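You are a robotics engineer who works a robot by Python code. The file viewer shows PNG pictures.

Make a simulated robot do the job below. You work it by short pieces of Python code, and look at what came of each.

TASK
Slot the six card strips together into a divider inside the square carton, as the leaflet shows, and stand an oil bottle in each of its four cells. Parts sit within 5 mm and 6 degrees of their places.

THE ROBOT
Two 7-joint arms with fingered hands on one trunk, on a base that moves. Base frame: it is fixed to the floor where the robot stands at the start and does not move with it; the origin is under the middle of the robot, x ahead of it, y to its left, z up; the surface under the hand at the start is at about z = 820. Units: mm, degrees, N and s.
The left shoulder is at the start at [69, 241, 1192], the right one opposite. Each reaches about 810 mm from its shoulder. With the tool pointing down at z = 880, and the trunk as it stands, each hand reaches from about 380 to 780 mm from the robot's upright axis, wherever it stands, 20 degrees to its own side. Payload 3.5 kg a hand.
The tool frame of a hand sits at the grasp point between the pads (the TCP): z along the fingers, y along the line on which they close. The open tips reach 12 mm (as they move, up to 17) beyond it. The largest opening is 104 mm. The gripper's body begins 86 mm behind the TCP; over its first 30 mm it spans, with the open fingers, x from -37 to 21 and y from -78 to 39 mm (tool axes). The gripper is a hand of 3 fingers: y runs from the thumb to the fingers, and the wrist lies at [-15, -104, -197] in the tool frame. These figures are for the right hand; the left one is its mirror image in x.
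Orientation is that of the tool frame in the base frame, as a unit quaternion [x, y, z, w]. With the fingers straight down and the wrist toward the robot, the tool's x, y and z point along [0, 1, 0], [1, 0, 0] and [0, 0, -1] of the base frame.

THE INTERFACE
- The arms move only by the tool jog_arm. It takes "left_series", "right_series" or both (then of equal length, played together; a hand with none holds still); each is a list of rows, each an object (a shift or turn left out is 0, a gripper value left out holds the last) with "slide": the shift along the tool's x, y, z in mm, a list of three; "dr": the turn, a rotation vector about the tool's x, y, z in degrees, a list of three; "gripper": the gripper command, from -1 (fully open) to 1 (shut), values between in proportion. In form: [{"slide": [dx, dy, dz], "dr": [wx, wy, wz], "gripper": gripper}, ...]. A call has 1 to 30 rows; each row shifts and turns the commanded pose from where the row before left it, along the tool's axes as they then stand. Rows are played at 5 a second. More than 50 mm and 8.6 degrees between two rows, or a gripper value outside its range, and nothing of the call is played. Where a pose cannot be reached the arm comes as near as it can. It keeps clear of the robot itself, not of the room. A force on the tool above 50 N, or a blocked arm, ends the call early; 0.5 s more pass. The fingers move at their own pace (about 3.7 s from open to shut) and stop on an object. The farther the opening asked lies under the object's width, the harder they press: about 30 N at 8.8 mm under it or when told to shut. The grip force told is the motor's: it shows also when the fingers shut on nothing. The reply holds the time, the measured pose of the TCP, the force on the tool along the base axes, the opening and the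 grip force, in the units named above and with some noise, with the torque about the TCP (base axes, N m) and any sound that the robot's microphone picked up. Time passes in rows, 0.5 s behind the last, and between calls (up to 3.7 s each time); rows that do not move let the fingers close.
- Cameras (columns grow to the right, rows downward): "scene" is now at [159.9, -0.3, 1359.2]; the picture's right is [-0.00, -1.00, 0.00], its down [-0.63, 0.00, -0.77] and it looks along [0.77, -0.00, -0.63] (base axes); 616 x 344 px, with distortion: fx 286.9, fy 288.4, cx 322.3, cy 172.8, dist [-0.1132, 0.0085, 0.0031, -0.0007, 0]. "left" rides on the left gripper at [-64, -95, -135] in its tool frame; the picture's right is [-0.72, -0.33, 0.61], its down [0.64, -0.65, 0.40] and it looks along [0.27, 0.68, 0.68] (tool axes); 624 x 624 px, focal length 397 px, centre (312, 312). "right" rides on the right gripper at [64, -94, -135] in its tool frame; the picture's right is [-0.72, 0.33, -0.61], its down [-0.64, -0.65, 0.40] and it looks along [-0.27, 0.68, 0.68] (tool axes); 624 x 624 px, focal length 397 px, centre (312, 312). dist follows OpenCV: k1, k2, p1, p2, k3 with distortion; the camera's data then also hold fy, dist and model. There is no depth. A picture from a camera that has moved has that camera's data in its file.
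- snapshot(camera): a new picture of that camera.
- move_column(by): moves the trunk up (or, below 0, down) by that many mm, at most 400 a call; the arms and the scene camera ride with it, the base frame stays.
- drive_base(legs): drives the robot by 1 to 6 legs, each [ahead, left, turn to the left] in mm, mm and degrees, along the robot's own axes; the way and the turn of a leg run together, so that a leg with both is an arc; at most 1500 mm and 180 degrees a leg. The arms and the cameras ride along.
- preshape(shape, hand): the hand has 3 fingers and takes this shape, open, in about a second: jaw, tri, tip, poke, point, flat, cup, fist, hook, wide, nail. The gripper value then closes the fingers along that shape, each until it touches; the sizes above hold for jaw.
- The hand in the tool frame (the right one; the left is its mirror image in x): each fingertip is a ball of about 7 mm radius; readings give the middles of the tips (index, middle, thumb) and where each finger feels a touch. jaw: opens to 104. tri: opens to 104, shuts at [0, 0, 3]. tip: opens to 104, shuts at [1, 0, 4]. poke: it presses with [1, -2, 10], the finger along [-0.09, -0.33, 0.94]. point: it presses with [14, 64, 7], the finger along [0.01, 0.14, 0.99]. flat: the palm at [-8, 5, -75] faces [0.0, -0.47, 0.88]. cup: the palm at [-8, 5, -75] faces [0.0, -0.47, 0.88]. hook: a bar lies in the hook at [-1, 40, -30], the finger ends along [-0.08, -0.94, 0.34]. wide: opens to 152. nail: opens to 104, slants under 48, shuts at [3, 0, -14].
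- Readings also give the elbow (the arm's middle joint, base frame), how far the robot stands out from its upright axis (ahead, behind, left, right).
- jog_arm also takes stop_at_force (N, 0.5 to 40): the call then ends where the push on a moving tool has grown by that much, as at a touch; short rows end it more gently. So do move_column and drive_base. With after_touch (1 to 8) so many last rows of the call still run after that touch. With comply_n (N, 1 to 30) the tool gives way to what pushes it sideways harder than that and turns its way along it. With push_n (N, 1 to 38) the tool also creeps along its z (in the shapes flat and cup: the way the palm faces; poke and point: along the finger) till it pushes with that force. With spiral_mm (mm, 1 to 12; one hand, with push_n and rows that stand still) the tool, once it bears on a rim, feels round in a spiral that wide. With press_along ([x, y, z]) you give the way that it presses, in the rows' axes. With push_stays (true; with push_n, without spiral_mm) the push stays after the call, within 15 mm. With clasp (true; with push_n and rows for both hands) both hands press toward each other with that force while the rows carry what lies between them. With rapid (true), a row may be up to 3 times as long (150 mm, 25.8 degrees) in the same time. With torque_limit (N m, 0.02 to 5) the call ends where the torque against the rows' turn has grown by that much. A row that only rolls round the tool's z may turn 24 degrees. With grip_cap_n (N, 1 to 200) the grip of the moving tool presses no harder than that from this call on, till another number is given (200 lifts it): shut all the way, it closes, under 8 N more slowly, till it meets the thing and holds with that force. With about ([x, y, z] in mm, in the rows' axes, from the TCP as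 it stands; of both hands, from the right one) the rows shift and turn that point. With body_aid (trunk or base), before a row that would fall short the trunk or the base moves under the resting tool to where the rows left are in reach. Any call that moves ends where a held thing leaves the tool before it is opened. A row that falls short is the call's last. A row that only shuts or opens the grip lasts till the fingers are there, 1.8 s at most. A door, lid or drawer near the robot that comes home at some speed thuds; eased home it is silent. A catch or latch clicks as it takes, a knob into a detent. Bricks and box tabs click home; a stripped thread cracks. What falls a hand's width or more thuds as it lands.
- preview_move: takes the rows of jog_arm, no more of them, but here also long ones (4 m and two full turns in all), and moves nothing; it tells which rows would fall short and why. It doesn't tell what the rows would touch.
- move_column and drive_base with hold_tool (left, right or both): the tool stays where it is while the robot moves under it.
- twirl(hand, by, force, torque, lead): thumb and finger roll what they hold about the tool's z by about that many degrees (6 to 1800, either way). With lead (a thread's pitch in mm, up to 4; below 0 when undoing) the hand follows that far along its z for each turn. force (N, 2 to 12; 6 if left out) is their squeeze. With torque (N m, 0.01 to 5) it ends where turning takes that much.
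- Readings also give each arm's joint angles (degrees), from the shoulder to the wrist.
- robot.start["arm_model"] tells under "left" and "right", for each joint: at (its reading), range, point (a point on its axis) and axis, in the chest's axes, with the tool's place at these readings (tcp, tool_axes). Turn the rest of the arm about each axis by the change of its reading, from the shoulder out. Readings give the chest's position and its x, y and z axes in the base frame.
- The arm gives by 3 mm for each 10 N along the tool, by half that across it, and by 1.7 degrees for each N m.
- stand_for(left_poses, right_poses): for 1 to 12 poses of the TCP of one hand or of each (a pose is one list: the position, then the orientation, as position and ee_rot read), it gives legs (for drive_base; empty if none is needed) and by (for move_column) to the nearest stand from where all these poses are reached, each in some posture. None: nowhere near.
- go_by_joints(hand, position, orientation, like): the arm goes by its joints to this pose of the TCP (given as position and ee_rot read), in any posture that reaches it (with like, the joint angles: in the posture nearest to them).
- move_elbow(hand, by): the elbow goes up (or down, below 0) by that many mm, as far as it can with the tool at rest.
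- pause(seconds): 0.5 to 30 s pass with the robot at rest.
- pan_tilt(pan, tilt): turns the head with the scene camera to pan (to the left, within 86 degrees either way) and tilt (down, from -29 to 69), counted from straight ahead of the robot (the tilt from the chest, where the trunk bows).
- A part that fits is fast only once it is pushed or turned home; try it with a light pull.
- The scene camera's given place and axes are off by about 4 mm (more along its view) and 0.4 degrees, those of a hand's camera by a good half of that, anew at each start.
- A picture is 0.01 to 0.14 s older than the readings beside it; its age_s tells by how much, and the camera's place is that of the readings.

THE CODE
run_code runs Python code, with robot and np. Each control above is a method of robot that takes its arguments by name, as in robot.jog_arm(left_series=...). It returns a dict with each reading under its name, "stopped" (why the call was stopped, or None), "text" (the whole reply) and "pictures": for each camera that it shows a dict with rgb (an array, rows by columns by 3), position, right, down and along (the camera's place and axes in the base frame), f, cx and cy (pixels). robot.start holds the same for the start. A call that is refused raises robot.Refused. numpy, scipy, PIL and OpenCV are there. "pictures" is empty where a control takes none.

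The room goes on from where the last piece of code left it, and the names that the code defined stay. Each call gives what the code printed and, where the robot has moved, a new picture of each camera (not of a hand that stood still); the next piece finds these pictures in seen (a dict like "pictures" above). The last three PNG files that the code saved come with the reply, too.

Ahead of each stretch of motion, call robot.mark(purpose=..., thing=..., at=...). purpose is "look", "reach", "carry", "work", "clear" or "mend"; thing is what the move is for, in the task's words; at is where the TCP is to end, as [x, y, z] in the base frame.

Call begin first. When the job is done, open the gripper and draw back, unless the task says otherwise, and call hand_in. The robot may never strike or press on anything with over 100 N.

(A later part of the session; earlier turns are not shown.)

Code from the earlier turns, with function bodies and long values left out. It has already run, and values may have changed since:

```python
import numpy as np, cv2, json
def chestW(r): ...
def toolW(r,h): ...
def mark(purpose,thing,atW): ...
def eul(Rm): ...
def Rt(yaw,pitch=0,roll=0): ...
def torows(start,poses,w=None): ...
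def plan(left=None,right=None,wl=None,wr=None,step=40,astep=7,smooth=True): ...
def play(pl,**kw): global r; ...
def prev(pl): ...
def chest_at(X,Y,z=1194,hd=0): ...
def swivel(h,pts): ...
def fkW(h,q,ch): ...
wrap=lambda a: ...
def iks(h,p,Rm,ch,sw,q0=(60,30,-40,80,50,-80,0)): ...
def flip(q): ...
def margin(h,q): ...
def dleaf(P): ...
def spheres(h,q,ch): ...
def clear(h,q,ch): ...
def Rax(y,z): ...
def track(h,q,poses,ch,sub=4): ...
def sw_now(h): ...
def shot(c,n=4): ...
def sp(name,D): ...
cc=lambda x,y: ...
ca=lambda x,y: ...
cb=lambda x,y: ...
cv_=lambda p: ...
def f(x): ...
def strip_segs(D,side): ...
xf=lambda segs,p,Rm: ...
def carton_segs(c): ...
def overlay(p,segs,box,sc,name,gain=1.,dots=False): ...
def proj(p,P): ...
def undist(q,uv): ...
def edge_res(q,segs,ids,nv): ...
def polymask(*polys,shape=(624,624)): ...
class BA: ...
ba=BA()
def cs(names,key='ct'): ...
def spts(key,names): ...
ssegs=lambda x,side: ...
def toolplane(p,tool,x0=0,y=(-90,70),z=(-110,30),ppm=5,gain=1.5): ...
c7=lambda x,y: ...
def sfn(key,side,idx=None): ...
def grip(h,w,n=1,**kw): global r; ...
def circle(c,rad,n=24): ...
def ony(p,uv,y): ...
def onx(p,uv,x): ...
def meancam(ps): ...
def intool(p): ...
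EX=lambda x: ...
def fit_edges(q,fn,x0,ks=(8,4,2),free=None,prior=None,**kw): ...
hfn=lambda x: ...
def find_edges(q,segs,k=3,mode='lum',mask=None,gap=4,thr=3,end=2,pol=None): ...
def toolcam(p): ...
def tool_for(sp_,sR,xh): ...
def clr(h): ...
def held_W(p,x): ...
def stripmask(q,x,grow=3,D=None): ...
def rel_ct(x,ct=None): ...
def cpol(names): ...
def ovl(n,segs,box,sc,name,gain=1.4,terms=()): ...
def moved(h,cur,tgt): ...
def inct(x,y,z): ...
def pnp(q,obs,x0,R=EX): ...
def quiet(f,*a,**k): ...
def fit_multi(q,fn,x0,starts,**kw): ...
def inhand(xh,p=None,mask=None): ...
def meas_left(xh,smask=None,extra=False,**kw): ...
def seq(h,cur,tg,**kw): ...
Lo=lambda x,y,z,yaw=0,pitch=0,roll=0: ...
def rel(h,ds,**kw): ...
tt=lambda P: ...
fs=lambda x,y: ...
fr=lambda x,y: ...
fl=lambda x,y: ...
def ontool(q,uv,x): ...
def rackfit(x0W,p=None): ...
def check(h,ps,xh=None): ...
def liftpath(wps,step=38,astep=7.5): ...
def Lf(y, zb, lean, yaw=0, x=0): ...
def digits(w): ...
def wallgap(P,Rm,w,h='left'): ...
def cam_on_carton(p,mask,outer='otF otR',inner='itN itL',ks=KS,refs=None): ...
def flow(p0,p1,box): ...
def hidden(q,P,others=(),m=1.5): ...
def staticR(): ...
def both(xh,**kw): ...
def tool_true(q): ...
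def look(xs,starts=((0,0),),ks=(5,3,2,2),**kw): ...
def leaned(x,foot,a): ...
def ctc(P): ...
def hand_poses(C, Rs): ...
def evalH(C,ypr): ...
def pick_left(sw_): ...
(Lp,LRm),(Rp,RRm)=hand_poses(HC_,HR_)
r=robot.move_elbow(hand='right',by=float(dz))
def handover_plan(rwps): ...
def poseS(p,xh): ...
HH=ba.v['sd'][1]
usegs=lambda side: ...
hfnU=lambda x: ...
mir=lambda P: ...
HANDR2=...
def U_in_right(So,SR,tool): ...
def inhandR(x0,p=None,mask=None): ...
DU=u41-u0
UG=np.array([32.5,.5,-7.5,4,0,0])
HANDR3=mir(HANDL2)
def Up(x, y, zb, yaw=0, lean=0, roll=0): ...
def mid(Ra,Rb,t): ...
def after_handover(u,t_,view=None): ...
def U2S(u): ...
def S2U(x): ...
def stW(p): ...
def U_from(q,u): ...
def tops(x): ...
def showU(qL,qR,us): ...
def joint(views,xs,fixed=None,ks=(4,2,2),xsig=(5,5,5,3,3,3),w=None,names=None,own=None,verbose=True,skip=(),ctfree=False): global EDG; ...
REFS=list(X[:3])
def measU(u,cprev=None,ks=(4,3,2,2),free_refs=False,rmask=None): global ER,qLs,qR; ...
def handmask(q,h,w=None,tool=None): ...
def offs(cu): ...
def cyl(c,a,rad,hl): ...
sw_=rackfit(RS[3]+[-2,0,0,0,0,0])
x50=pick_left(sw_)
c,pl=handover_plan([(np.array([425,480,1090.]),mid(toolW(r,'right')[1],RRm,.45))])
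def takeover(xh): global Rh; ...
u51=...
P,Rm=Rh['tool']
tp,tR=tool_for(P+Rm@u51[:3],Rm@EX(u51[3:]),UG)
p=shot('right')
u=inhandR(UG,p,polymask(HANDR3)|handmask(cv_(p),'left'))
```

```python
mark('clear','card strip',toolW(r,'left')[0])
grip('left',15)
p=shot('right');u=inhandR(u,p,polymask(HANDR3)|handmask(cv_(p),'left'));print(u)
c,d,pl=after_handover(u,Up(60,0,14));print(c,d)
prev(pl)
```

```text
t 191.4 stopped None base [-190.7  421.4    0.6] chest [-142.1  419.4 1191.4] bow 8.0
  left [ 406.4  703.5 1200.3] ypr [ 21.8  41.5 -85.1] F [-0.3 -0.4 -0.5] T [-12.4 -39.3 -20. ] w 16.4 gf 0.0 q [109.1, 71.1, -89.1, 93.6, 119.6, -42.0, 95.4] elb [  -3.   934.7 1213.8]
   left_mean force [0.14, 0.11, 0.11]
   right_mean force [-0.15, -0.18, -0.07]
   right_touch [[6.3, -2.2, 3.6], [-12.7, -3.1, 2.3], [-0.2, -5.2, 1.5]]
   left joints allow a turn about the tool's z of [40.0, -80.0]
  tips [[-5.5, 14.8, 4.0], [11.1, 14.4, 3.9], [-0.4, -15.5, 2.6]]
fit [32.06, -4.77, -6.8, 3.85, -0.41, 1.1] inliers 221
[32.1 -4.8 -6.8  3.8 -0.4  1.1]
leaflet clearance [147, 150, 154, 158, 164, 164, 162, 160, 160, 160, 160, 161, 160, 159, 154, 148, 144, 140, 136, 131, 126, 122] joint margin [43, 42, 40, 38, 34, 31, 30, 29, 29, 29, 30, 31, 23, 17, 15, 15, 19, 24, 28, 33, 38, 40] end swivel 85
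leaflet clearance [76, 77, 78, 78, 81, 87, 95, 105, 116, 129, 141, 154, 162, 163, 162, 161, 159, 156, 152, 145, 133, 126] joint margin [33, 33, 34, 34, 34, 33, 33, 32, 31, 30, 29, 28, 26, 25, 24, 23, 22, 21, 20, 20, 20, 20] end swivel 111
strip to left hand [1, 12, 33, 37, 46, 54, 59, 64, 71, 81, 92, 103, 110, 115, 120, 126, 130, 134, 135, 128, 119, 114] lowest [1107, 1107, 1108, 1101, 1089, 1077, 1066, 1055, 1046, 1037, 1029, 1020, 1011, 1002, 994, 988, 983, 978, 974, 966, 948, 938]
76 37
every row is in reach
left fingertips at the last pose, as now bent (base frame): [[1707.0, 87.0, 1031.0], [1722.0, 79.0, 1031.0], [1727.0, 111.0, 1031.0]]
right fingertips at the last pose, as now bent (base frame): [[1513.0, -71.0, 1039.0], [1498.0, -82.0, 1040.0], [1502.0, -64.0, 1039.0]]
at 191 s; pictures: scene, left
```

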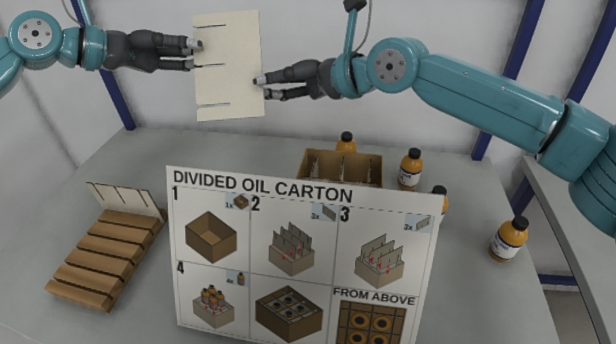

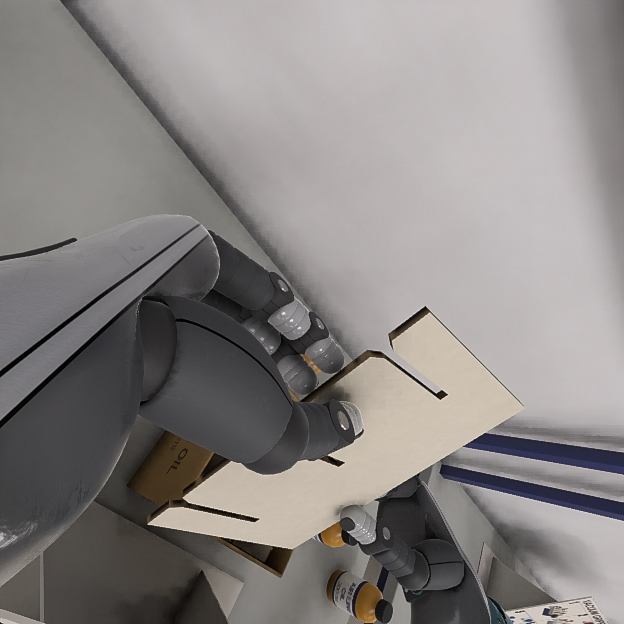

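```python
t_=Up(60,0,14);mark('carry','card strip',tool_for(t_[:3],Rt(*t_[3:]),u)[0])
play(pl)
pR=shot('right');u=inhandR(u,pR,polymask(HANDR3))
(qLs,qR),X=joint([(stW(shot('left')),1.2),(stW(pR),1.2)],[U2S(U_from(stW(pR),u))],ks=(7,5,3,2,2)); cu=S2U(X[0])
def repU(cu):
    Rm=Rt(*cu[3:]);print('top',ctc(cu[:3]),'ypr',cu[3:]-[ba.v['ct'][2],0,0],'slots',[ctc(cu[:3]+Rm@[a,0,HH]).round(1).tolist() for a in(-65,0,65)])
repU(cu);showU(qLs,qR,[cu]);clr('right')
```

```text
t 196.2 stopped None base [-190.7  421.4    0.6] chest [-142.   419.5 1191.5] bow 8.0
  left [ 458.5  698.9 1034.7] ypr [-59.8   0.1  -0.3] F [0.1 0.4 0.1] T [  6.6 -27.5   0. ] w 16.4 gf 0.1 q [100.7, 34.3, -85.0, 42.8, 116.4, -73.4, -54.4] elb [ 139.4  806.9 1205.2]
  right [ 492.7  428.6 1042.3] ypr [ 0.2 -4.3  0.4] F [-0.6  0.2 -0.3] T [13.8  3.3  0. ] w 0.0 gf 30.0 q [108.8, -1.1, -103.1, 51.1, 72.0, -62.2, 60.6] elb [ 178.3  212.9 1239.9]
   right_touch [[5.6, -2.6, 3.6], [-11.9, -1.8, 2.3], [-0.6, -7.3, 2.5]]
   left joints allow a turn about the tool's z of [10.0, -150.0]
   right joints allow a turn about the tool's z of [30.0, -50.0]
fit [31.87, -5.94, -6.79, 4.08, 0.05, -0.86] inliers 239
views [-2.11, -3.8, 0.6, -0.38, 0.17, 0.36, -2.67, -1.01, 1.62, 0.02, 0.22, 0.21] ct [-0.0, 0.0] n [86, 69, 170, 39, 54, 38, 49, 46, 13, 20, 265, 40, 20, 27, 26, 0, 14] med 0.16
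strip [490.75, 464.4, 937.13, 1.0, -0.29, 180.56]
corners in carton (slotted -,+ ; plain -,+): [[59.7, 91.2, 13.2], [65.1, -85.5, 11.5], [59.1, 90.1, 123.2], [64.6, -86.6, 121.4]] inner half 89.89
top [ 61.9   1.7 122.3] ypr [ 1.8 -0.3  0.6] slots [[64.4, -62.2, 11.8], [62.4, 2.8, 12.4], [60.4, 67.8, 13.0]]
right swivel 106.5 {'upper': 157, 'fore': 122, 'wrist': 145, 'hand': 157, 'cam': 143, 'fing': 166}
at 196 s; pictures: scene, right, left, a.png, b.png
```

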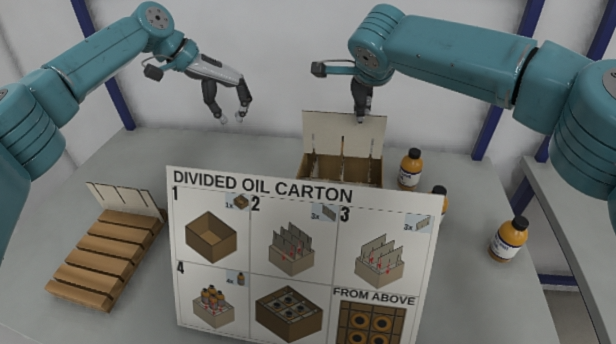

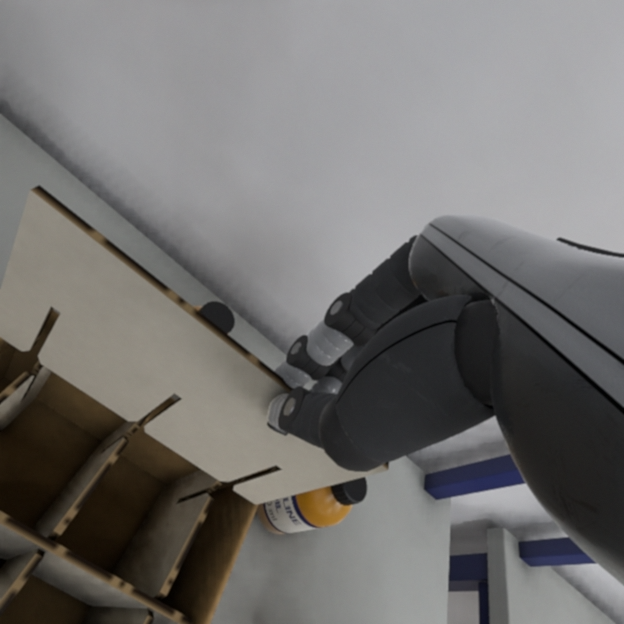

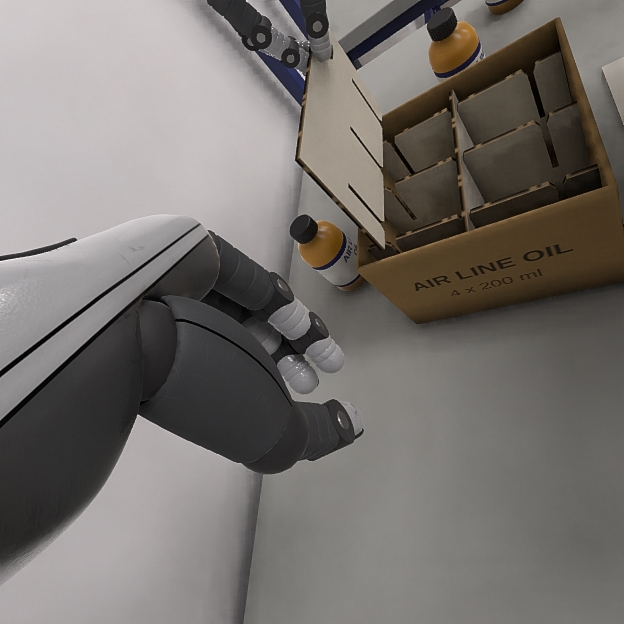

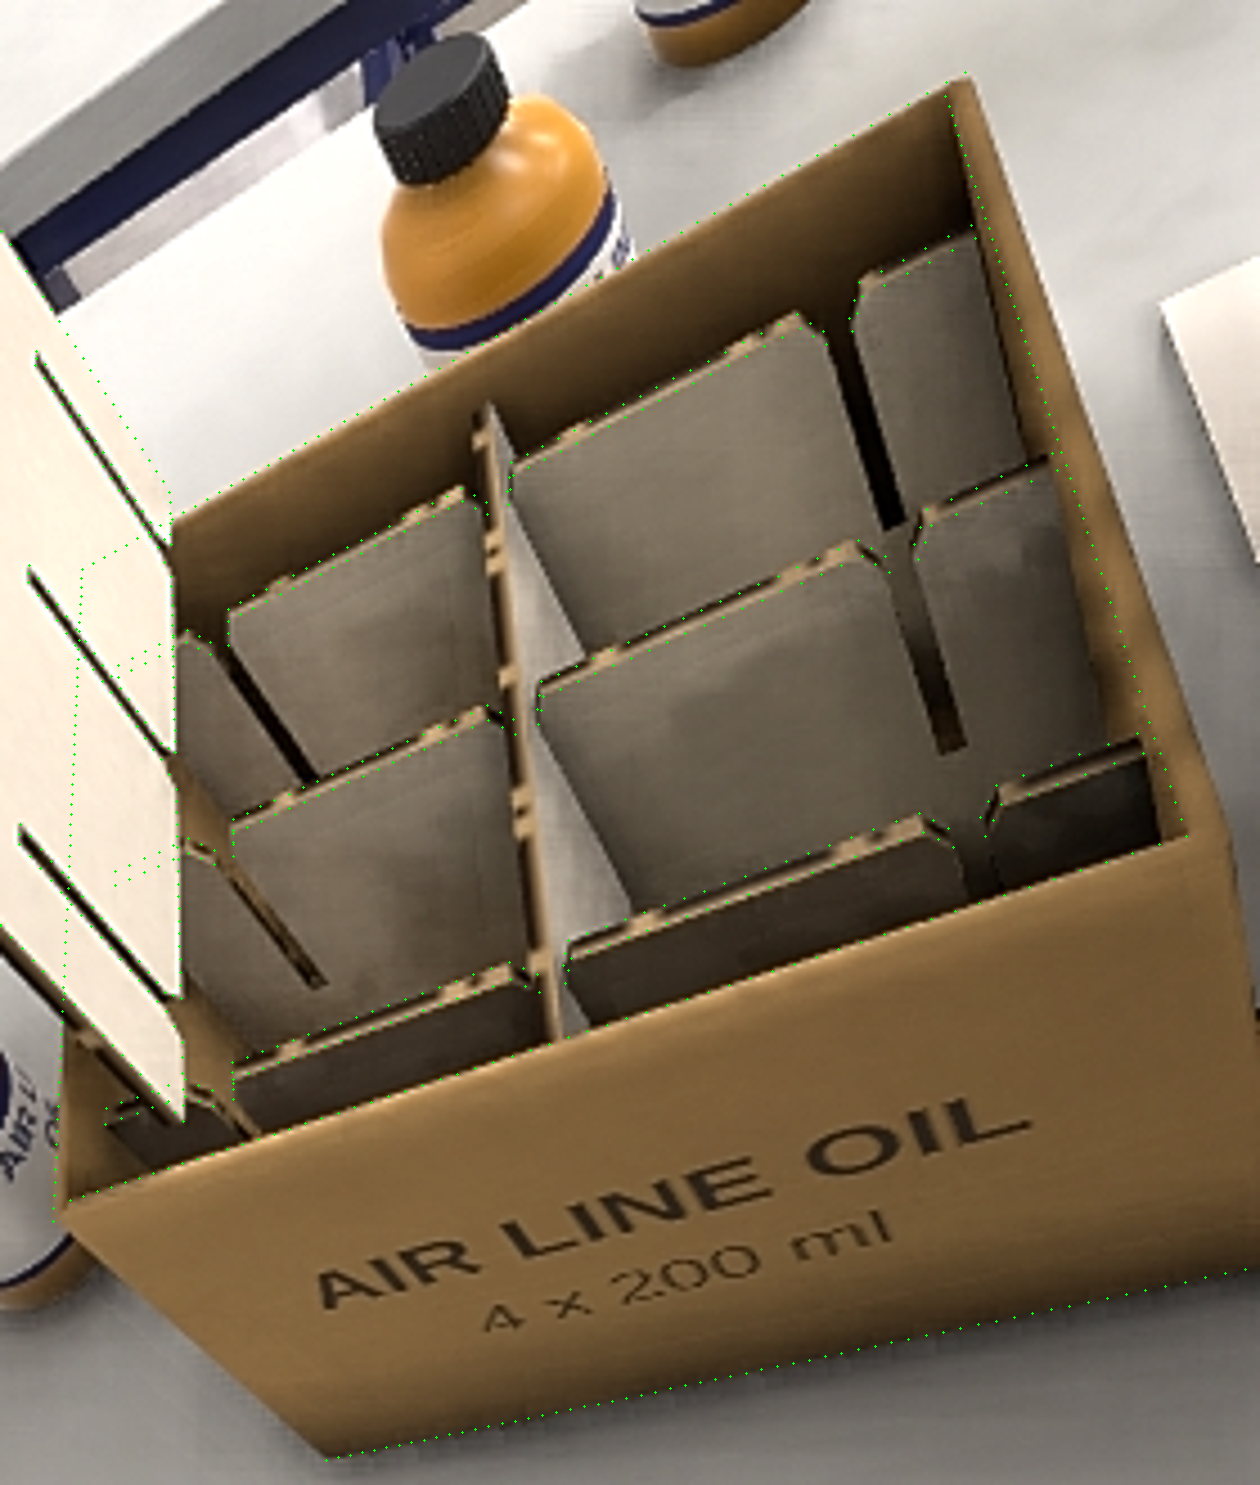

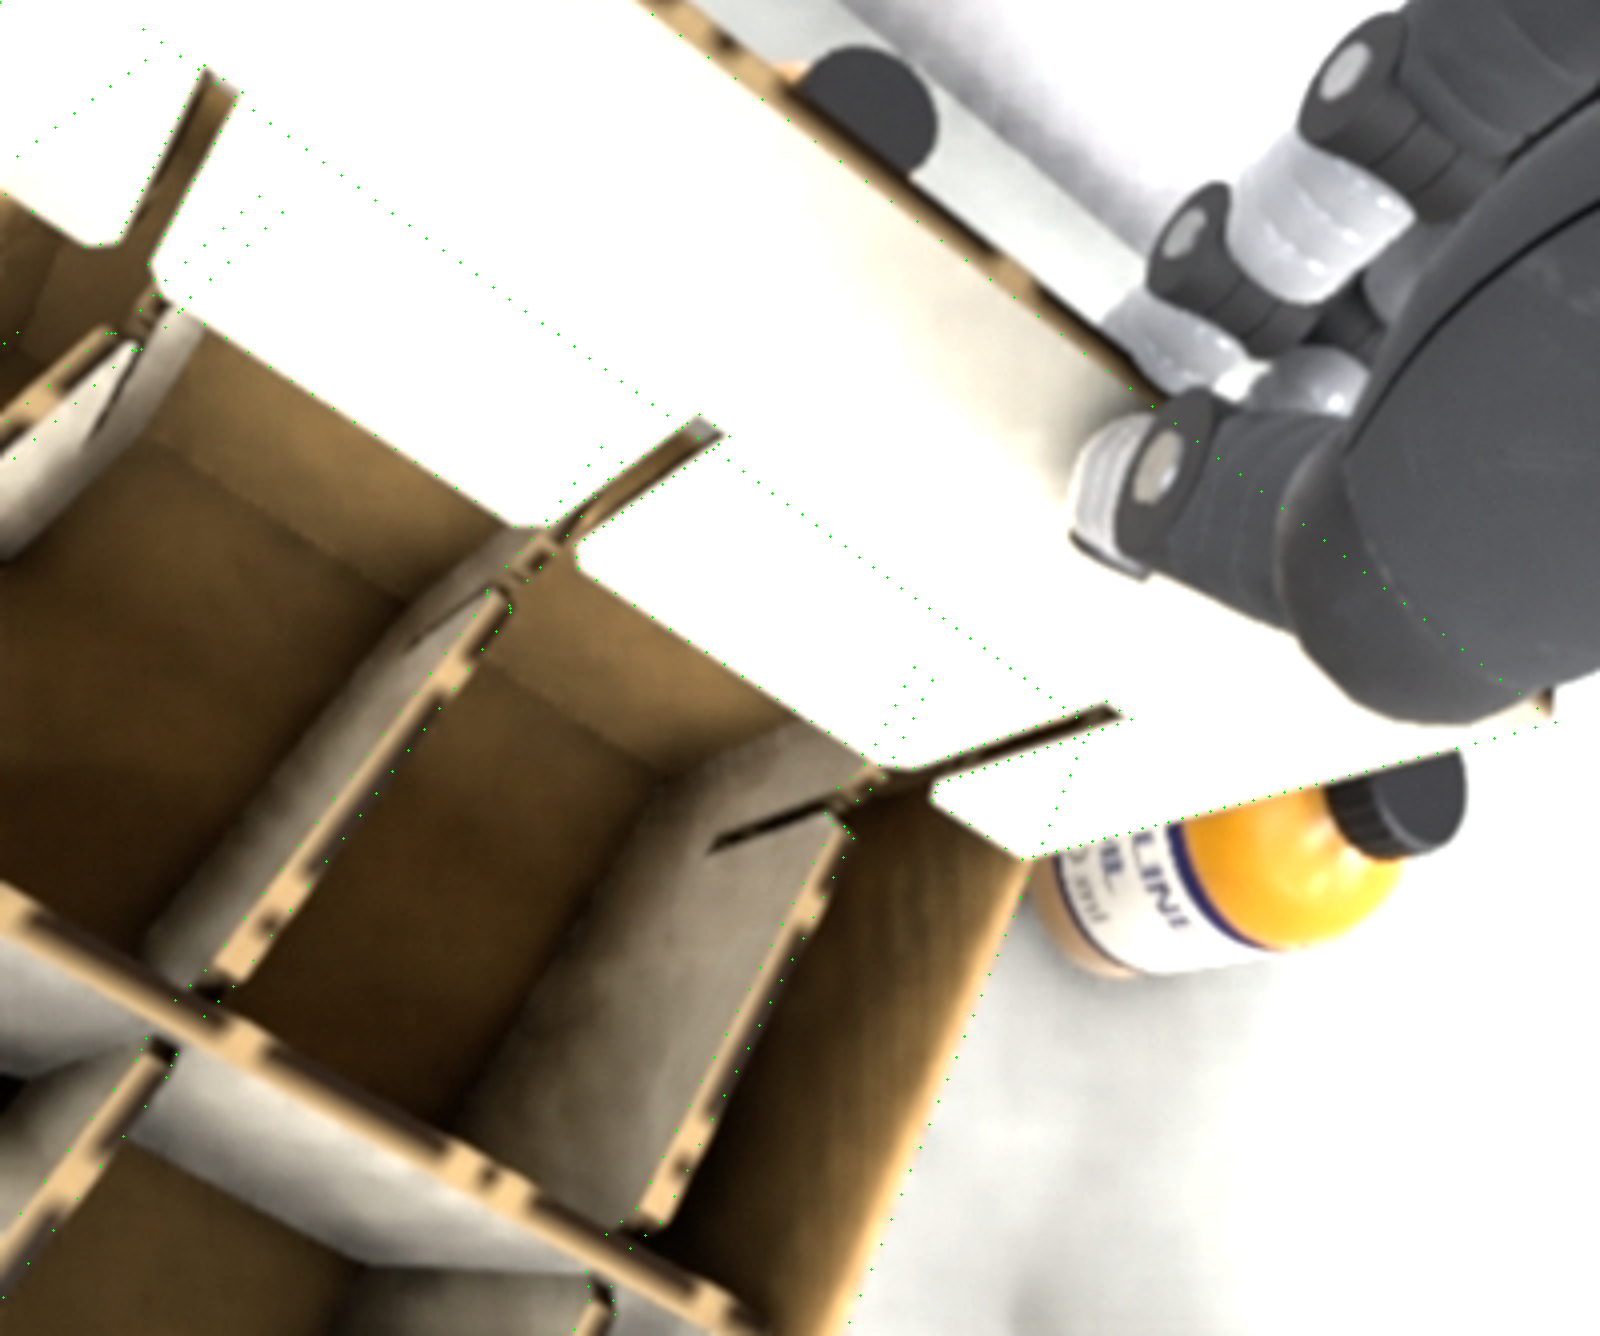

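```python
u,cu,refs_=measU(u,free_refs=True)
for x in refs_:
    Rm=Rt(*x[3:]);print([ctc(x[:3]+Rm@[a,0,0]).round(1).tolist() for a in(-65,0,65)])
repU(cu)
play(seq('right',cu,[Up(64.5,0,3)]),stop_at_force=2)
u,cu=measU(u,ks=(6,4,2,2));repU(cu)
def showU(qL,qR,us):
    S=cs('otF otR itN itL obL')(ba.v)+[s_ for x in REFS[:3] for s_ in tops(x)]+[s_ for u in us for s_ in ssegs(U2S(u),-1)]
    ovl(qL,S,(290,0,624,330),3.5,'a.png',1.2);ovl(qR,S,(0,290,400,624),3,'b.png',1.4)
showU(qLs,qR,[cu])
```

```text
fit [31.9, -5.93, -6.79, 4.08, 0.03, -0.85] inliers 237
views [-0.22, 0.4, -0.16, 0.04, -0.01, 0.0, 0.85, -0.08, 0.44, -0.04, -0.13, -0.01] ct [-0.0, 0.0] n [86, 69, 40, 52, 38, 48, 46, 11, 170, 20, 40, 20, 27, 26, 6, 14, 265] med 0.11
strip [428.13, 462.58, 915.34, -90.72, 0.01, 0.01]
corners in carton (slotted -,+ ; plain -,+): [[-88.6, 0.0, -9.4], [88.2, 0.2, -9.4], [-88.6, 0.1, -119.3], [88.2, 0.3, -119.3]] inner half 89.89
strip [427.48, 397.52, 914.82, -90.97, 0.04, -0.0]
corners in carton (slotted -,+ ; plain -,+): [[-88.4, -64.6, -9.9], [88.4, -65.2, -9.9], [-88.4, -64.6, -119.8], [88.4, -65.2, -119.8]] inner half 89.89
strip [428.75, 527.34, 915.76, -90.46, -0.61, -0.0]
corners in carton (slotted -,+ ; plain -,+): [[-88.9, 64.4, -9.0], [87.9, 65.4, -9.0], [-88.9, 63.2, -118.9], [87.9, 64.2, -118.9]] inner half 89.89
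strip [491.01, 464.02, 937.03, 0.94, -0.16, 180.52]
corners in carton (slotted -,+ ; plain -,+): [[60.0, 90.8, 13.1], [65.3, -85.9, 11.5], [59.7, 89.8, 123.0], [65.0, -86.9, 121.4]] inner half 89.89
[[-65.2, 0.1, -9.4], [-0.2, 0.1, -9.4], [64.8, 0.2, -9.4]]
[[-65.0, -64.7, -9.9], [0.0, -64.9, -9.9], [65.0, -65.1, -9.9]]
[[-65.5, 64.5, -9.0], [-0.5, 64.9, -9.0], [64.5, 65.3, -9.0]]
top [ 62.4   1.4 122.2] ypr [ 1.7 -0.2  0.5] slots [[64.6, -62.5, 11.7], [62.7, 2.4, 12.3], [60.7, 67.4, 12.9]]
t 197.1 stopped None base [-190.7  421.4    0.6] chest [-142.1  419.4 1191.5] bow 8.0
  right [ 493.   427.9 1034.5] ypr [-1.8 -3.9 -0.1] F [-0.2  0.5 -0.4] T [ 0.  0. 10.] w 0.0 gf 30.1 q [108.0, -2.1, -103.7, 49.7, 71.3, -63.1, 62.1] elb [ 177.6  218.3 1235.3]
   right_touch [[6.1, -3.3, 2.8], [-9.4, -2.8, 2.7], [0.0, -6.4, 2.2]]
   right joints allow a turn about the tool's z of [30.0, -60.0]
fit [32.14, -6.47, -6.66, 4.01, 0.13, -1.47] inliers 231
views [-0.06, -0.44, -0.06, -0.03, 0.01, -0.18, -0.2, 0.71, 0.55, 0.09, 0.2, 0.05] ct [-0.0, 0.0] n [85, 68, 161, 40, 53, 37, 50, 45, 12, 20, 260, 42, 21, 29, 26, 0, 15] med 0.15
strip [491.96, 461.98, 928.58, -0.43, -0.04, 180.11]
corners in carton (slotted -,+ ; plain -,+): [[63.1, 88.8, 4.0], [64.2, -88.0, 3.7], [63.0, 88.6, 113.9], [64.1, -88.2, 113.6]] inner half 89.89
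top [ 63.6   0.2 113.7] ypr [ 0.3 -0.   0.1] slots [[64.0, -64.6, 3.7], [63.6, 0.4, 3.8], [63.2, 65.4, 4.0]]
at 197 s; pictures: scene, right, a.png, b.png
```

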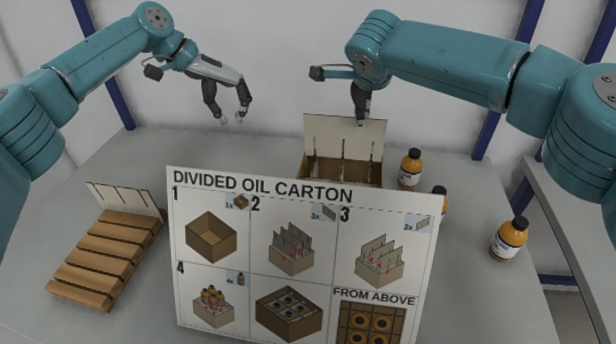

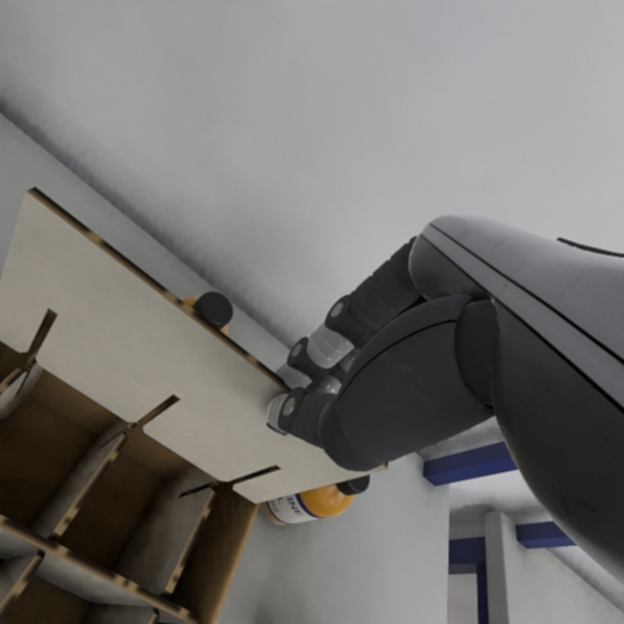

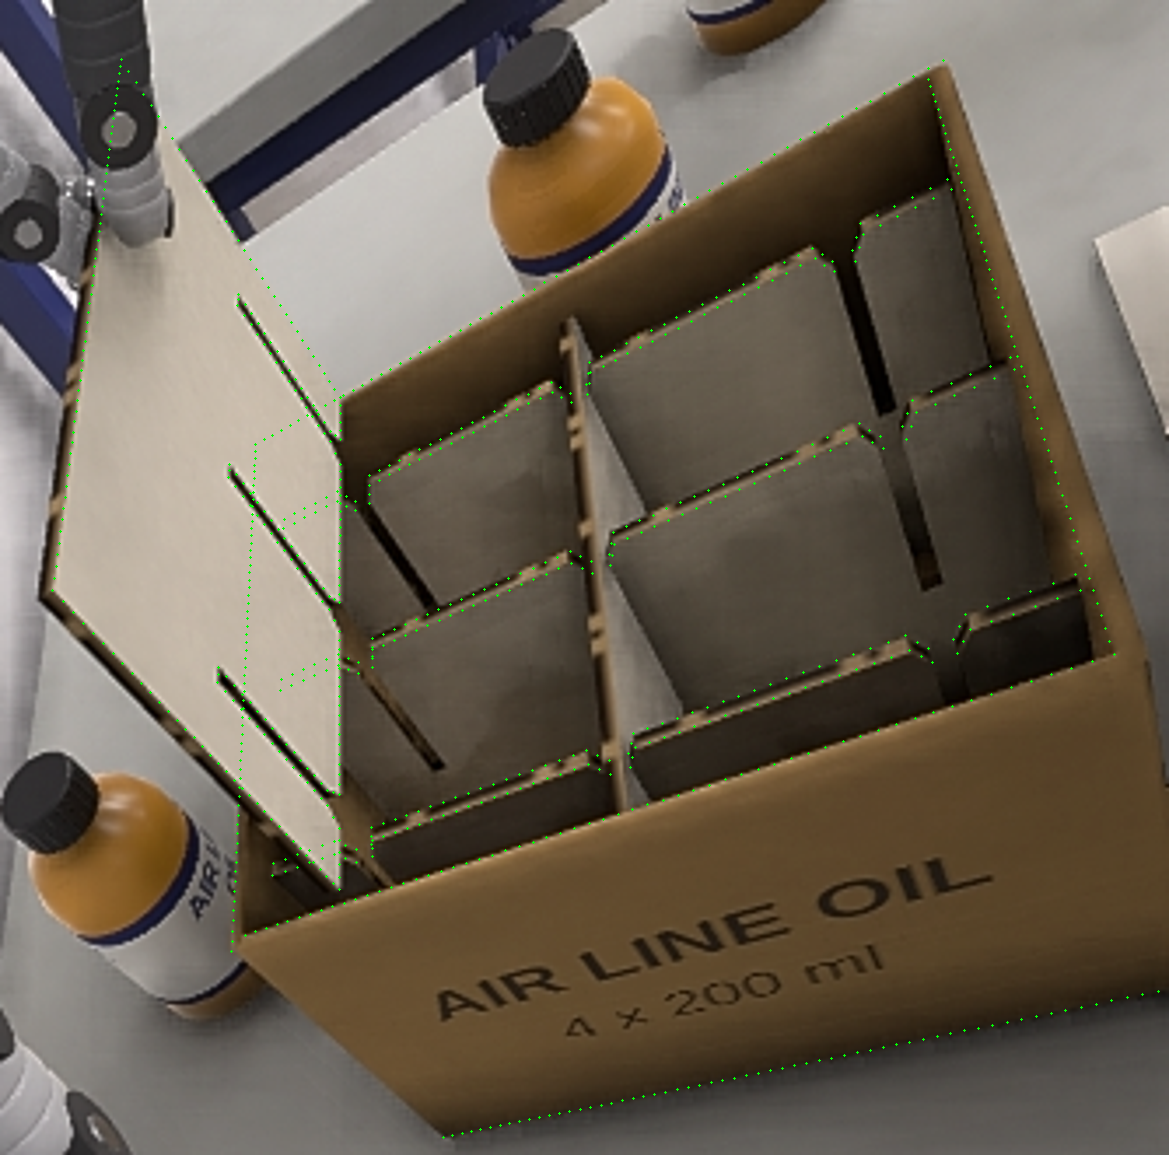

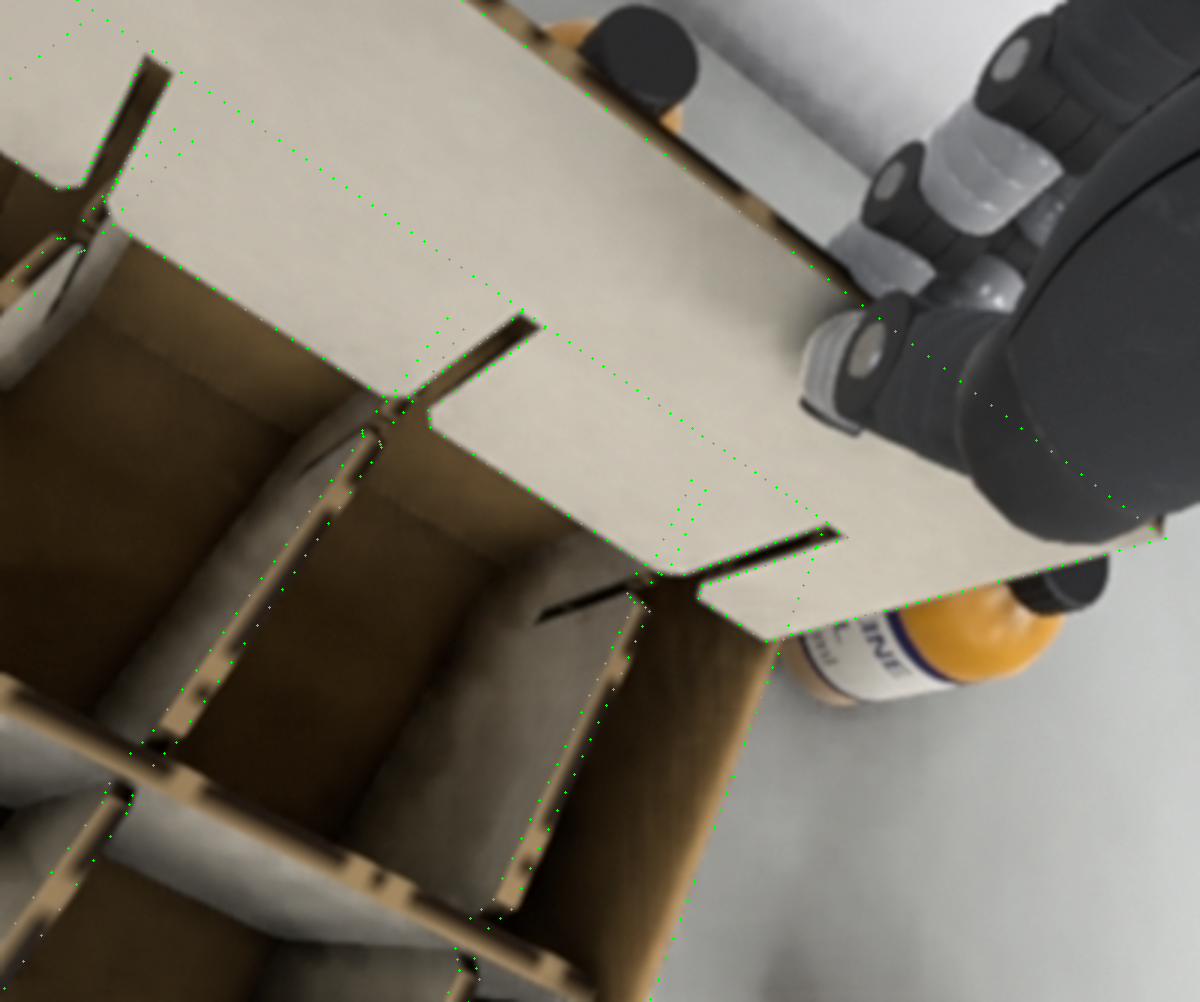

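```python
REFS=refs_
mark('work','card strip',moved('right',cu,Up(64.7,0,-95))[0])
play(seq('right',cu,[Up(64.7,0,z) for z in(-2,-8,-14,-22,-32,-44,-55)]),stop_at_force=2)
u,cu=measU(u,ks=(6,4,2,2));repU(cu);showU(qLs,qR,[cu]);clr('right')
```

```text
t 199.9 stopped None base [-190.7  421.4    0.6] chest [-142.2  419.4 1192.1] bow 7.9
  right [494.3 426.9 974.7] ypr [-1.8 -3.9 -0.1] F [-0.3  0.2  0.3] T [-22.3   2.  -50. ] w 0.0 gf 30.0 q [98.1, -1.7, -97.2, 49.3, 58.6, -62.5, 63.6] elb [ 180.7  220.3 1187.1]
   right_touch [[5.8, -2.5, 2.7], [-10.3, -3.8, 2.3], [0.1, -6.5, 3.6]]
   right joints allow a turn about the tool's z of [30.0, -50.0]
fit [32.47, -6.86, -7.22, 4.04, 0.14, -1.56] inliers 205
views [0.22, 0.39, 0.38, 0.07, -0.01, -0.01, -0.3, -0.69, 0.27, -0.09, -0.07, 0.0] ct [-0.0, -0.0] n [84, 68, 68, 39, 43, 36, 42, 45, 10, 22, 214, 55, 20, 31, 26, 11, 11] med 0.13
strip [493.06, 461.72, 868.57, -0.44, 0.17, 180.1]
corners in carton (slotted -,+ ; plain -,+): [[64.2, 88.6, -56.0], [65.3, -88.2, -56.3], [64.5, 88.4, 53.9], [65.6, -88.4, 53.6]] inner half 89.89
top [65.1 -0.  53.7] ypr [0.3 0.2 0.1] slots [[65.1, -64.8, -56.3], [64.7, 0.2, -56.2], [64.4, 65.2, -56.1]]
right swivel 96.7 {'upper': 114, 'fore': 63, 'wrist': 95, 'hand': 113, 'cam': 112, 'fing': 161}
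at 200 s; pictures: scene, right, a.png, b.png
```

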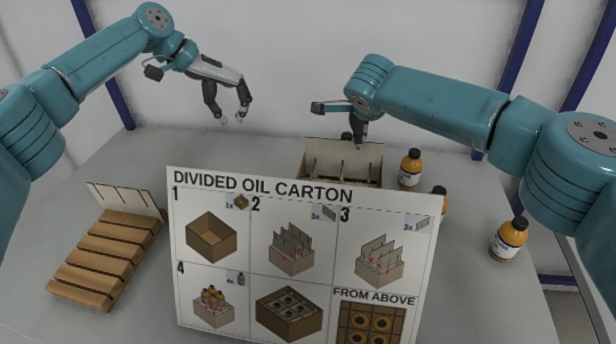

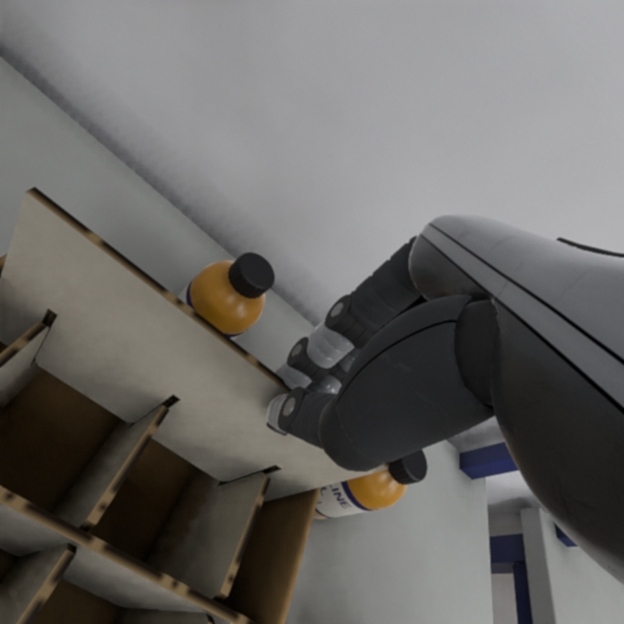

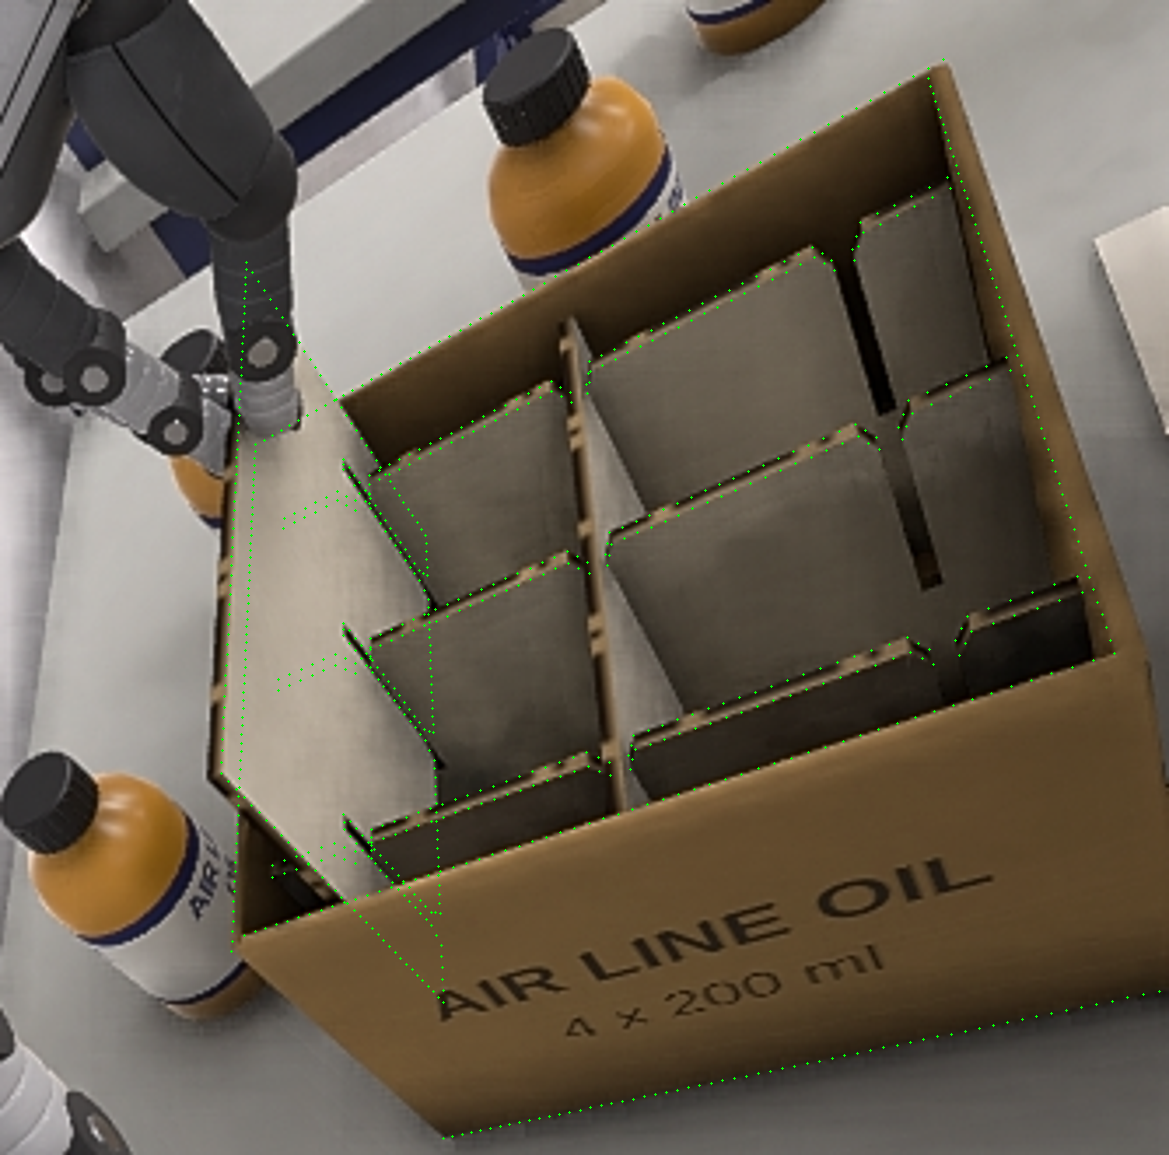

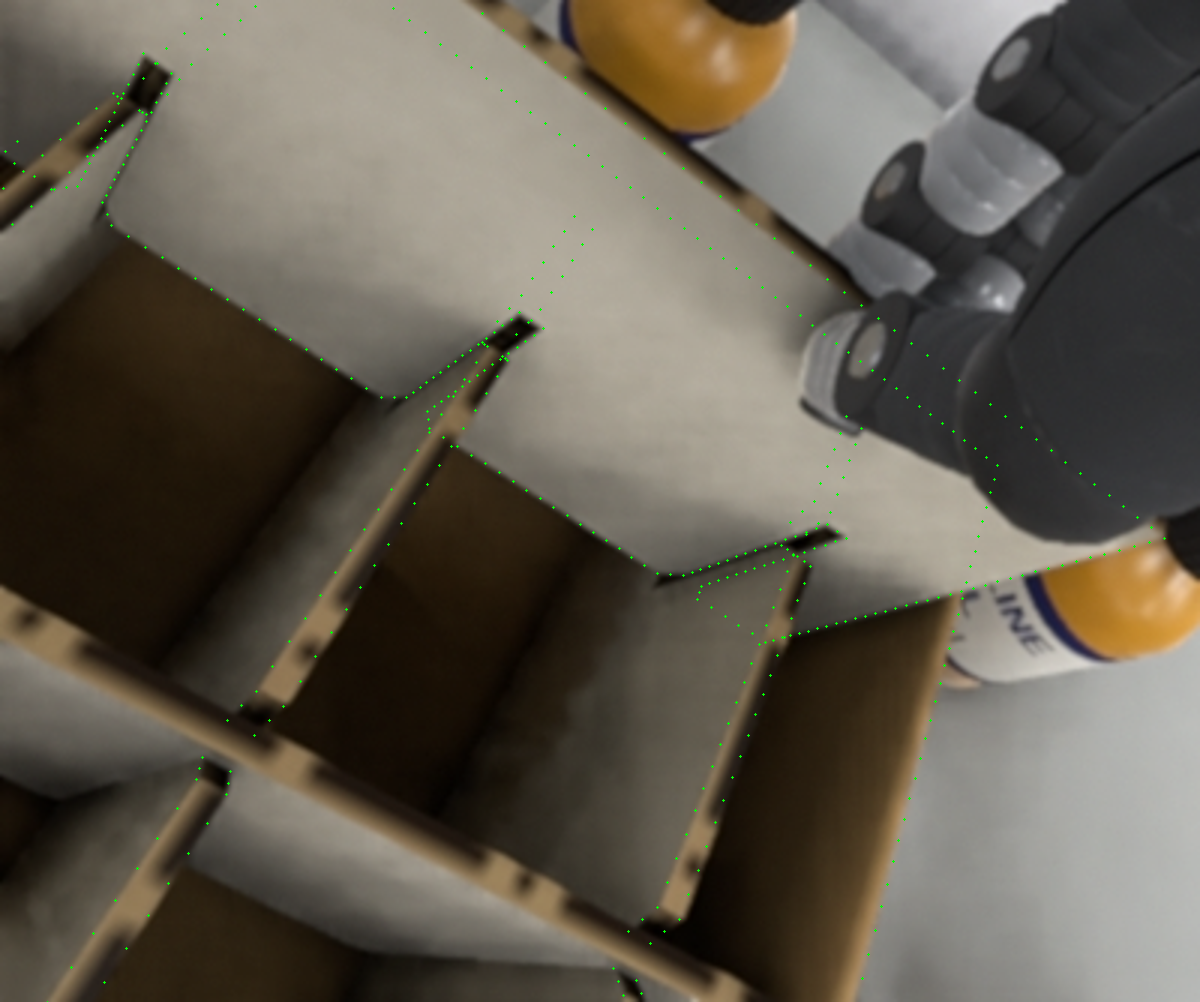

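```python
print(r['right_fingertips'])
for z in(-80,-90,-95,-100,-105,-110,-119):
    P,Rm=moved('right',cu,Up(64.8,0,z))
    print(z,P.round(0),[{k:v[0] for k,v in wallgap(P,Rm,w,'right').items()} for w in(0,8,14)])
    for sw in(90,100,110,120):
        q=iks('right',P,Rm,chestW(r),sw)
        print('   ',sw,q if not isinstance(q,tuple) else (clear('right',q[0],chestW(r)),margin('right',q[0]),q[1:]))
```

```text
[[6.3, 1.3, 2.7], [-9.7, 1.8, 3.0], [0.1, -10.6, 2.2]]
-80 [494. 427. 951.] [{'mid': 21.1, 'idx': 20.5, 'th': 31.5}, {'mid': 19.2, 'idx': 18.7, 'th': 34.6}, {'mid': 18.2, 'idx': 17.7, 'th': 37.1}]
    90 ({'upper': 98, 'fore': 41, 'wrist': 82, 'hand': 99, 'cam': 106, 'fing': 163}, np.float64(21.076380237147248), (np.float64(4.5474735088646414e-14),))
    100 ({'upper': 108, 'fore': 49, 'wrist': 81, 'hand': 99, 'cam': 106, 'fing': 163}, np.float64(20.61686696468439), (np.float64(3.410605131648481e-14),))
    110 ({'upper': 117, 'fore': 56, 'wrist': 81, 'hand': 99, 'cam': 106, 'fing': 163}, np.float64(19.548321197007482), (np.float64(6.730063748855388e-14),))
    120 ({'upper': 126, 'fore': 62, 'wrist': 81, 'hand': 99, 'cam': 106, 'fing': 163}, np.float64(17.9010014432005), (np.float64(1.1368683772161603e-13),))
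-90 [494. 427. 941.] [{'mid': 13.5, 'idx': 13.1, 'th': 26.6}, {'mid': 11.0, 'idx': 10.4, 'th': 30.3}, {'mid': 9.3, 'idx': 8.7, 'th': 33.0}]
    90 ({'upper': 94, 'fore': 33, 'wrist': 77, 'hand': 94, 'cam': 105, 'fing': 166}, np.float64(20.826056154922924), (np.float64(4.7898320573616865e-14),))
    100 ({'upper': 103, 'fore': 41, 'wrist': 76, 'hand': 94, 'cam': 105, 'fing': 166}, np.float64(20.342122249812576), (np.float64(4.5474735088646414e-14),))
    110 ({'upper': 112, 'fore': 48, 'wrist': 76, 'hand': 94, 'cam': 105, 'fing': 166}, np.float64(19.257021671592042), (np.float64(1.8189894035458566e-13),))
    120 ({'upper': 121, 'fore': 54, 'wrist': 76, 'hand': 94, 'cam': 105, 'fing': 166}, np.float64(17.601334905451182), (np.float64(5.0868656175726716e-14),))
-95 [494. 427. 936.] [{'mid': 9.8, 'idx': 10.4, 'th': 25.1}, {'mid': 7.4, 'idx': 7.1, 'th': 28.9}, {'mid': 5.5, 'idx': 4.9, 'th': 31.8}]
    90 ({'upper': 93, 'fore': 30, 'wrist': 74, 'hand': 91, 'cam': 105, 'fing': 167}, np.float64(20.68159520200078), (np.float64(3.410605131648481e-14),))
    100 ({'upper': 101, 'fore': 38, 'wrist': 74, 'hand': 91, 'cam': 105, 'fing': 167}, np.float64(20.18622355494736), (np.float64(3.6459136041940826e-14),))
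    110 ({'upper': 110, 'fore': 45, 'wrist': 74, 'hand': 91, 'cam': 105, 'fing': 167}, np.float64(19.094141564523113), (np.float64(2.501110429875553e-13),))
    120 ({'upper': 118, 'fore': 50, 'wrist': 74, 'hand': 91, 'cam': 105, 'fing': 167}, np.float64(17.436046694299193), (np.float64(6.821210263296962e-14),))
-100 [494. 427. 931.] [{'mid': 6.1, 'idx': 8.6, 'th': 24.3}, {'mid': 3.8, 'idx': 5.0, 'th': 28.2}, {'mid': 1.9, 'idx': 2.2, 'th': 31.2}]
    90 ({'upper': 91, 'fore': 26, 'wrist': 72, 'hand': 89, 'cam': 105, 'fing': 168}, np.float64(20.523772904045956), (np.float64(1.8440792614958208e-14),))
    100 ({'upper': 99, 'fore': 34, 'wrist': 72, 'hand': 89, 'cam': 105, 'fing': 168}, np.float64(20.01752841141888), (np.float64(4.5474735088646414e-14),))
    110 ({'upper': 107, 'fore': 41, 'wrist': 72, 'hand': 89, 'cam': 105, 'fing': 168}, np.float64(18.919390484613672), (np.float64(1.3642420526593923e-13),))
    120 ({'upper': 115, 'fore': 46, 'wrist': 72, 'hand': 89, 'cam': 105, 'fing': 168}, np.float64(17.260142918295657), (np.float64(4.5474735088646414e-14),))
-105 [494. 427. 926.] [{'mid': 2.5, 'idx': 6.7, 'th': 24.2}, {'mid': 0.2, 'idx': 3.3, 'th': 28.2}, {'mid': -1.6, 'idx': 0.7, 'th': 31.2}]
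    90 ({'upper': 89, 'fore': 22, 'wrist': 71, 'hand': 87, 'cam': 105, 'fing': 170}, np.float64(20.352153676813742), (np.float64(1.7053025658242404e-14),))
    100 ({'upper': 97, 'fore': 30, 'wrist': 70, 'hand': 87, 'cam': 105, 'fing': 170}, np.float64(19.83564089851427), (np.float64(4.5474735088646414e-14),))
    110 ({'upper': 105, 'fore': 37, 'wrist': 70, 'hand': 87, 'cam': 105, 'fing': 170}, np.float64(18.73242261266313), (np.float64(4.224347483185341e-14),))
    120 ({'upper': 113, 'fore': 42, 'wrist': 70, 'hand': 87, 'cam': 105, 'fing': 170}, np.float64(17.073337270608874), (np.float64(9.094947017729283e-14),))
-110 [494. 427. 921.] [{'mid': -1.2, 'idx': 4.9, 'th': 24.2}, {'mid': -3.4, 'idx': 1.6, 'th': 28.2}, {'mid': -5.2, 'idx': -0.9, 'th': 31.2}]
    90 ({'upper': 87, 'fore': 18, 'wrist': 69, 'hand': 85, 'cam': 105, 'fing': 171}, np.float64(20.16624277397409), (np.float64(2.4957481164409008e-14),))
    100 ({'upper': 95, 'fore': 26, 'wrist': 69, 'hand': 85, 'cam': 105, 'fing': 171}, np.float64(19.640108113169845), (np.float64(2.8572243575574094e-14),))
    110 ({'upper': 102, 'fore': 33, 'wrist': 68, 'hand': 85, 'cam': 105, 'fing': 171}, np.float64(18.5328389124372), (np.float64(6.821210263296962e-14),))
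    120 ({'upper': 110, 'fore': 38, 'wrist': 68, 'hand': 85, 'cam': 105, 'fing': 171}, np.float64(16.87529552920003), (np.float64(4.5441159953479307e-14),))
-119 [494. 427. 912.] [{'mid': -6.2, 'idx': 1.8, 'th': 24.2}, {'mid': -9.1, 'idx': -1.3, 'th': 28.2}, {'mid': -11.6, 'idx': -3.8, 'th': 31.2}]
    90 ({'upper': 84, 'fore': 12, 'wrist': 66, 'hand': 82, 'cam': 106, 'fing': 175}, np.float64(19.793744583839896), (np.float64(5.5959959420157236e-14),))
    100 ({'upper': 91, 'fore': 19, 'wrist': 66, 'hand': 82, 'cam': 106, 'fing': 175}, np.float64(19.252063058184547), (np.float64(9.094947017729283e-14),))
    110 ({'upper': 98, 'fore': 26, 'wrist': 66, 'hand': 82, 'cam': 106, 'fing': 175}, np.float64(18.140285471690248), (np.float64(4.5474735088646414e-14),))
    120 ({'upper': 105, 'fore': 31, 'wrist': 66, 'hand': 82, 'cam': 106, 'fing': 175}, np.float64(16.48922540094776), (np.float64(4.5474735088646414e-14),))
at 200 s; pictures: none, as the robot has not moved
```

```python
play(seq('right',cu,[Up(64.7,0,z) for z in(-63,-70,-80,-92,-102)]),stop_at_force=2.5)
u,cu=measU(u,ks=(6,4,2,2));repU(cu);showU(qLs,qR,[cu]);clr('right');print(r['right_fingertips'])
```

```text
t 202.2 stopped None base [-190.7  421.4    0.6] chest [-142.3  419.5 1192.1] bow 7.9
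  right [492.7 426.6 927.8] ypr [-2.3 -4.  -0.1] F [0.3 0.3 0.9] T [ 45.2  54.4 -20. ] w 0.0 gf 30.2 q [91.1, -2.4, -93.4, 47.4, 50.5, -61.0, 64.5] elb [ 176.3  222.3 1150.9]
   right_touch [[6.3, -2.9, 3.5], [-12.4, -3.3, 1.0], [-0.3, -7.0, 1.4]]
   right joints allow a turn about the tool's z of [20.0, -50.0]
fit [31.77, -6.08, -6.85, 3.59, -0.25, -0.09] inliers 172
views [0.45, 0.34, -0.75, -0.11, -0.01, -0.2, 1.54, -0.76, -2.23, 0.46, -0.52, -0.32] ct [0.0, -0.0] n [89, 68, 7, 39, 38, 31, 17, 45, 7, 24, 49, 64, 13, 33, 19, 23, 11] med 0.19
strip [493.4, 462.62, 821.67, -1.93, -0.66, 179.92]
corners in carton (slotted -,+ ; plain -,+): [[66.8, 89.4, -103.2], [63.3, -87.3, -102.9], [65.6, 89.6, 6.7], [62.0, -87.1, 7.0]] inner half 89.89
top [63.8  1.2  6.8] ypr [-1.1 -0.7 -0.1] slots [[63.8, -63.9, -103.0], [65.1, 1.1, -103.1], [66.4, 66.0, -103.2]]
right swivel 90.2 {'upper': 90, 'fore': 23, 'wrist': 70, 'hand': 87, 'cam': 104, 'fing': 168}
[[6.3, 1.3, 2.7], [-12.1, 1.8, 1.3], [0.5, -12.0, 2.4]]
at 202 s; pictures: scene, right, a.png, b.png
```

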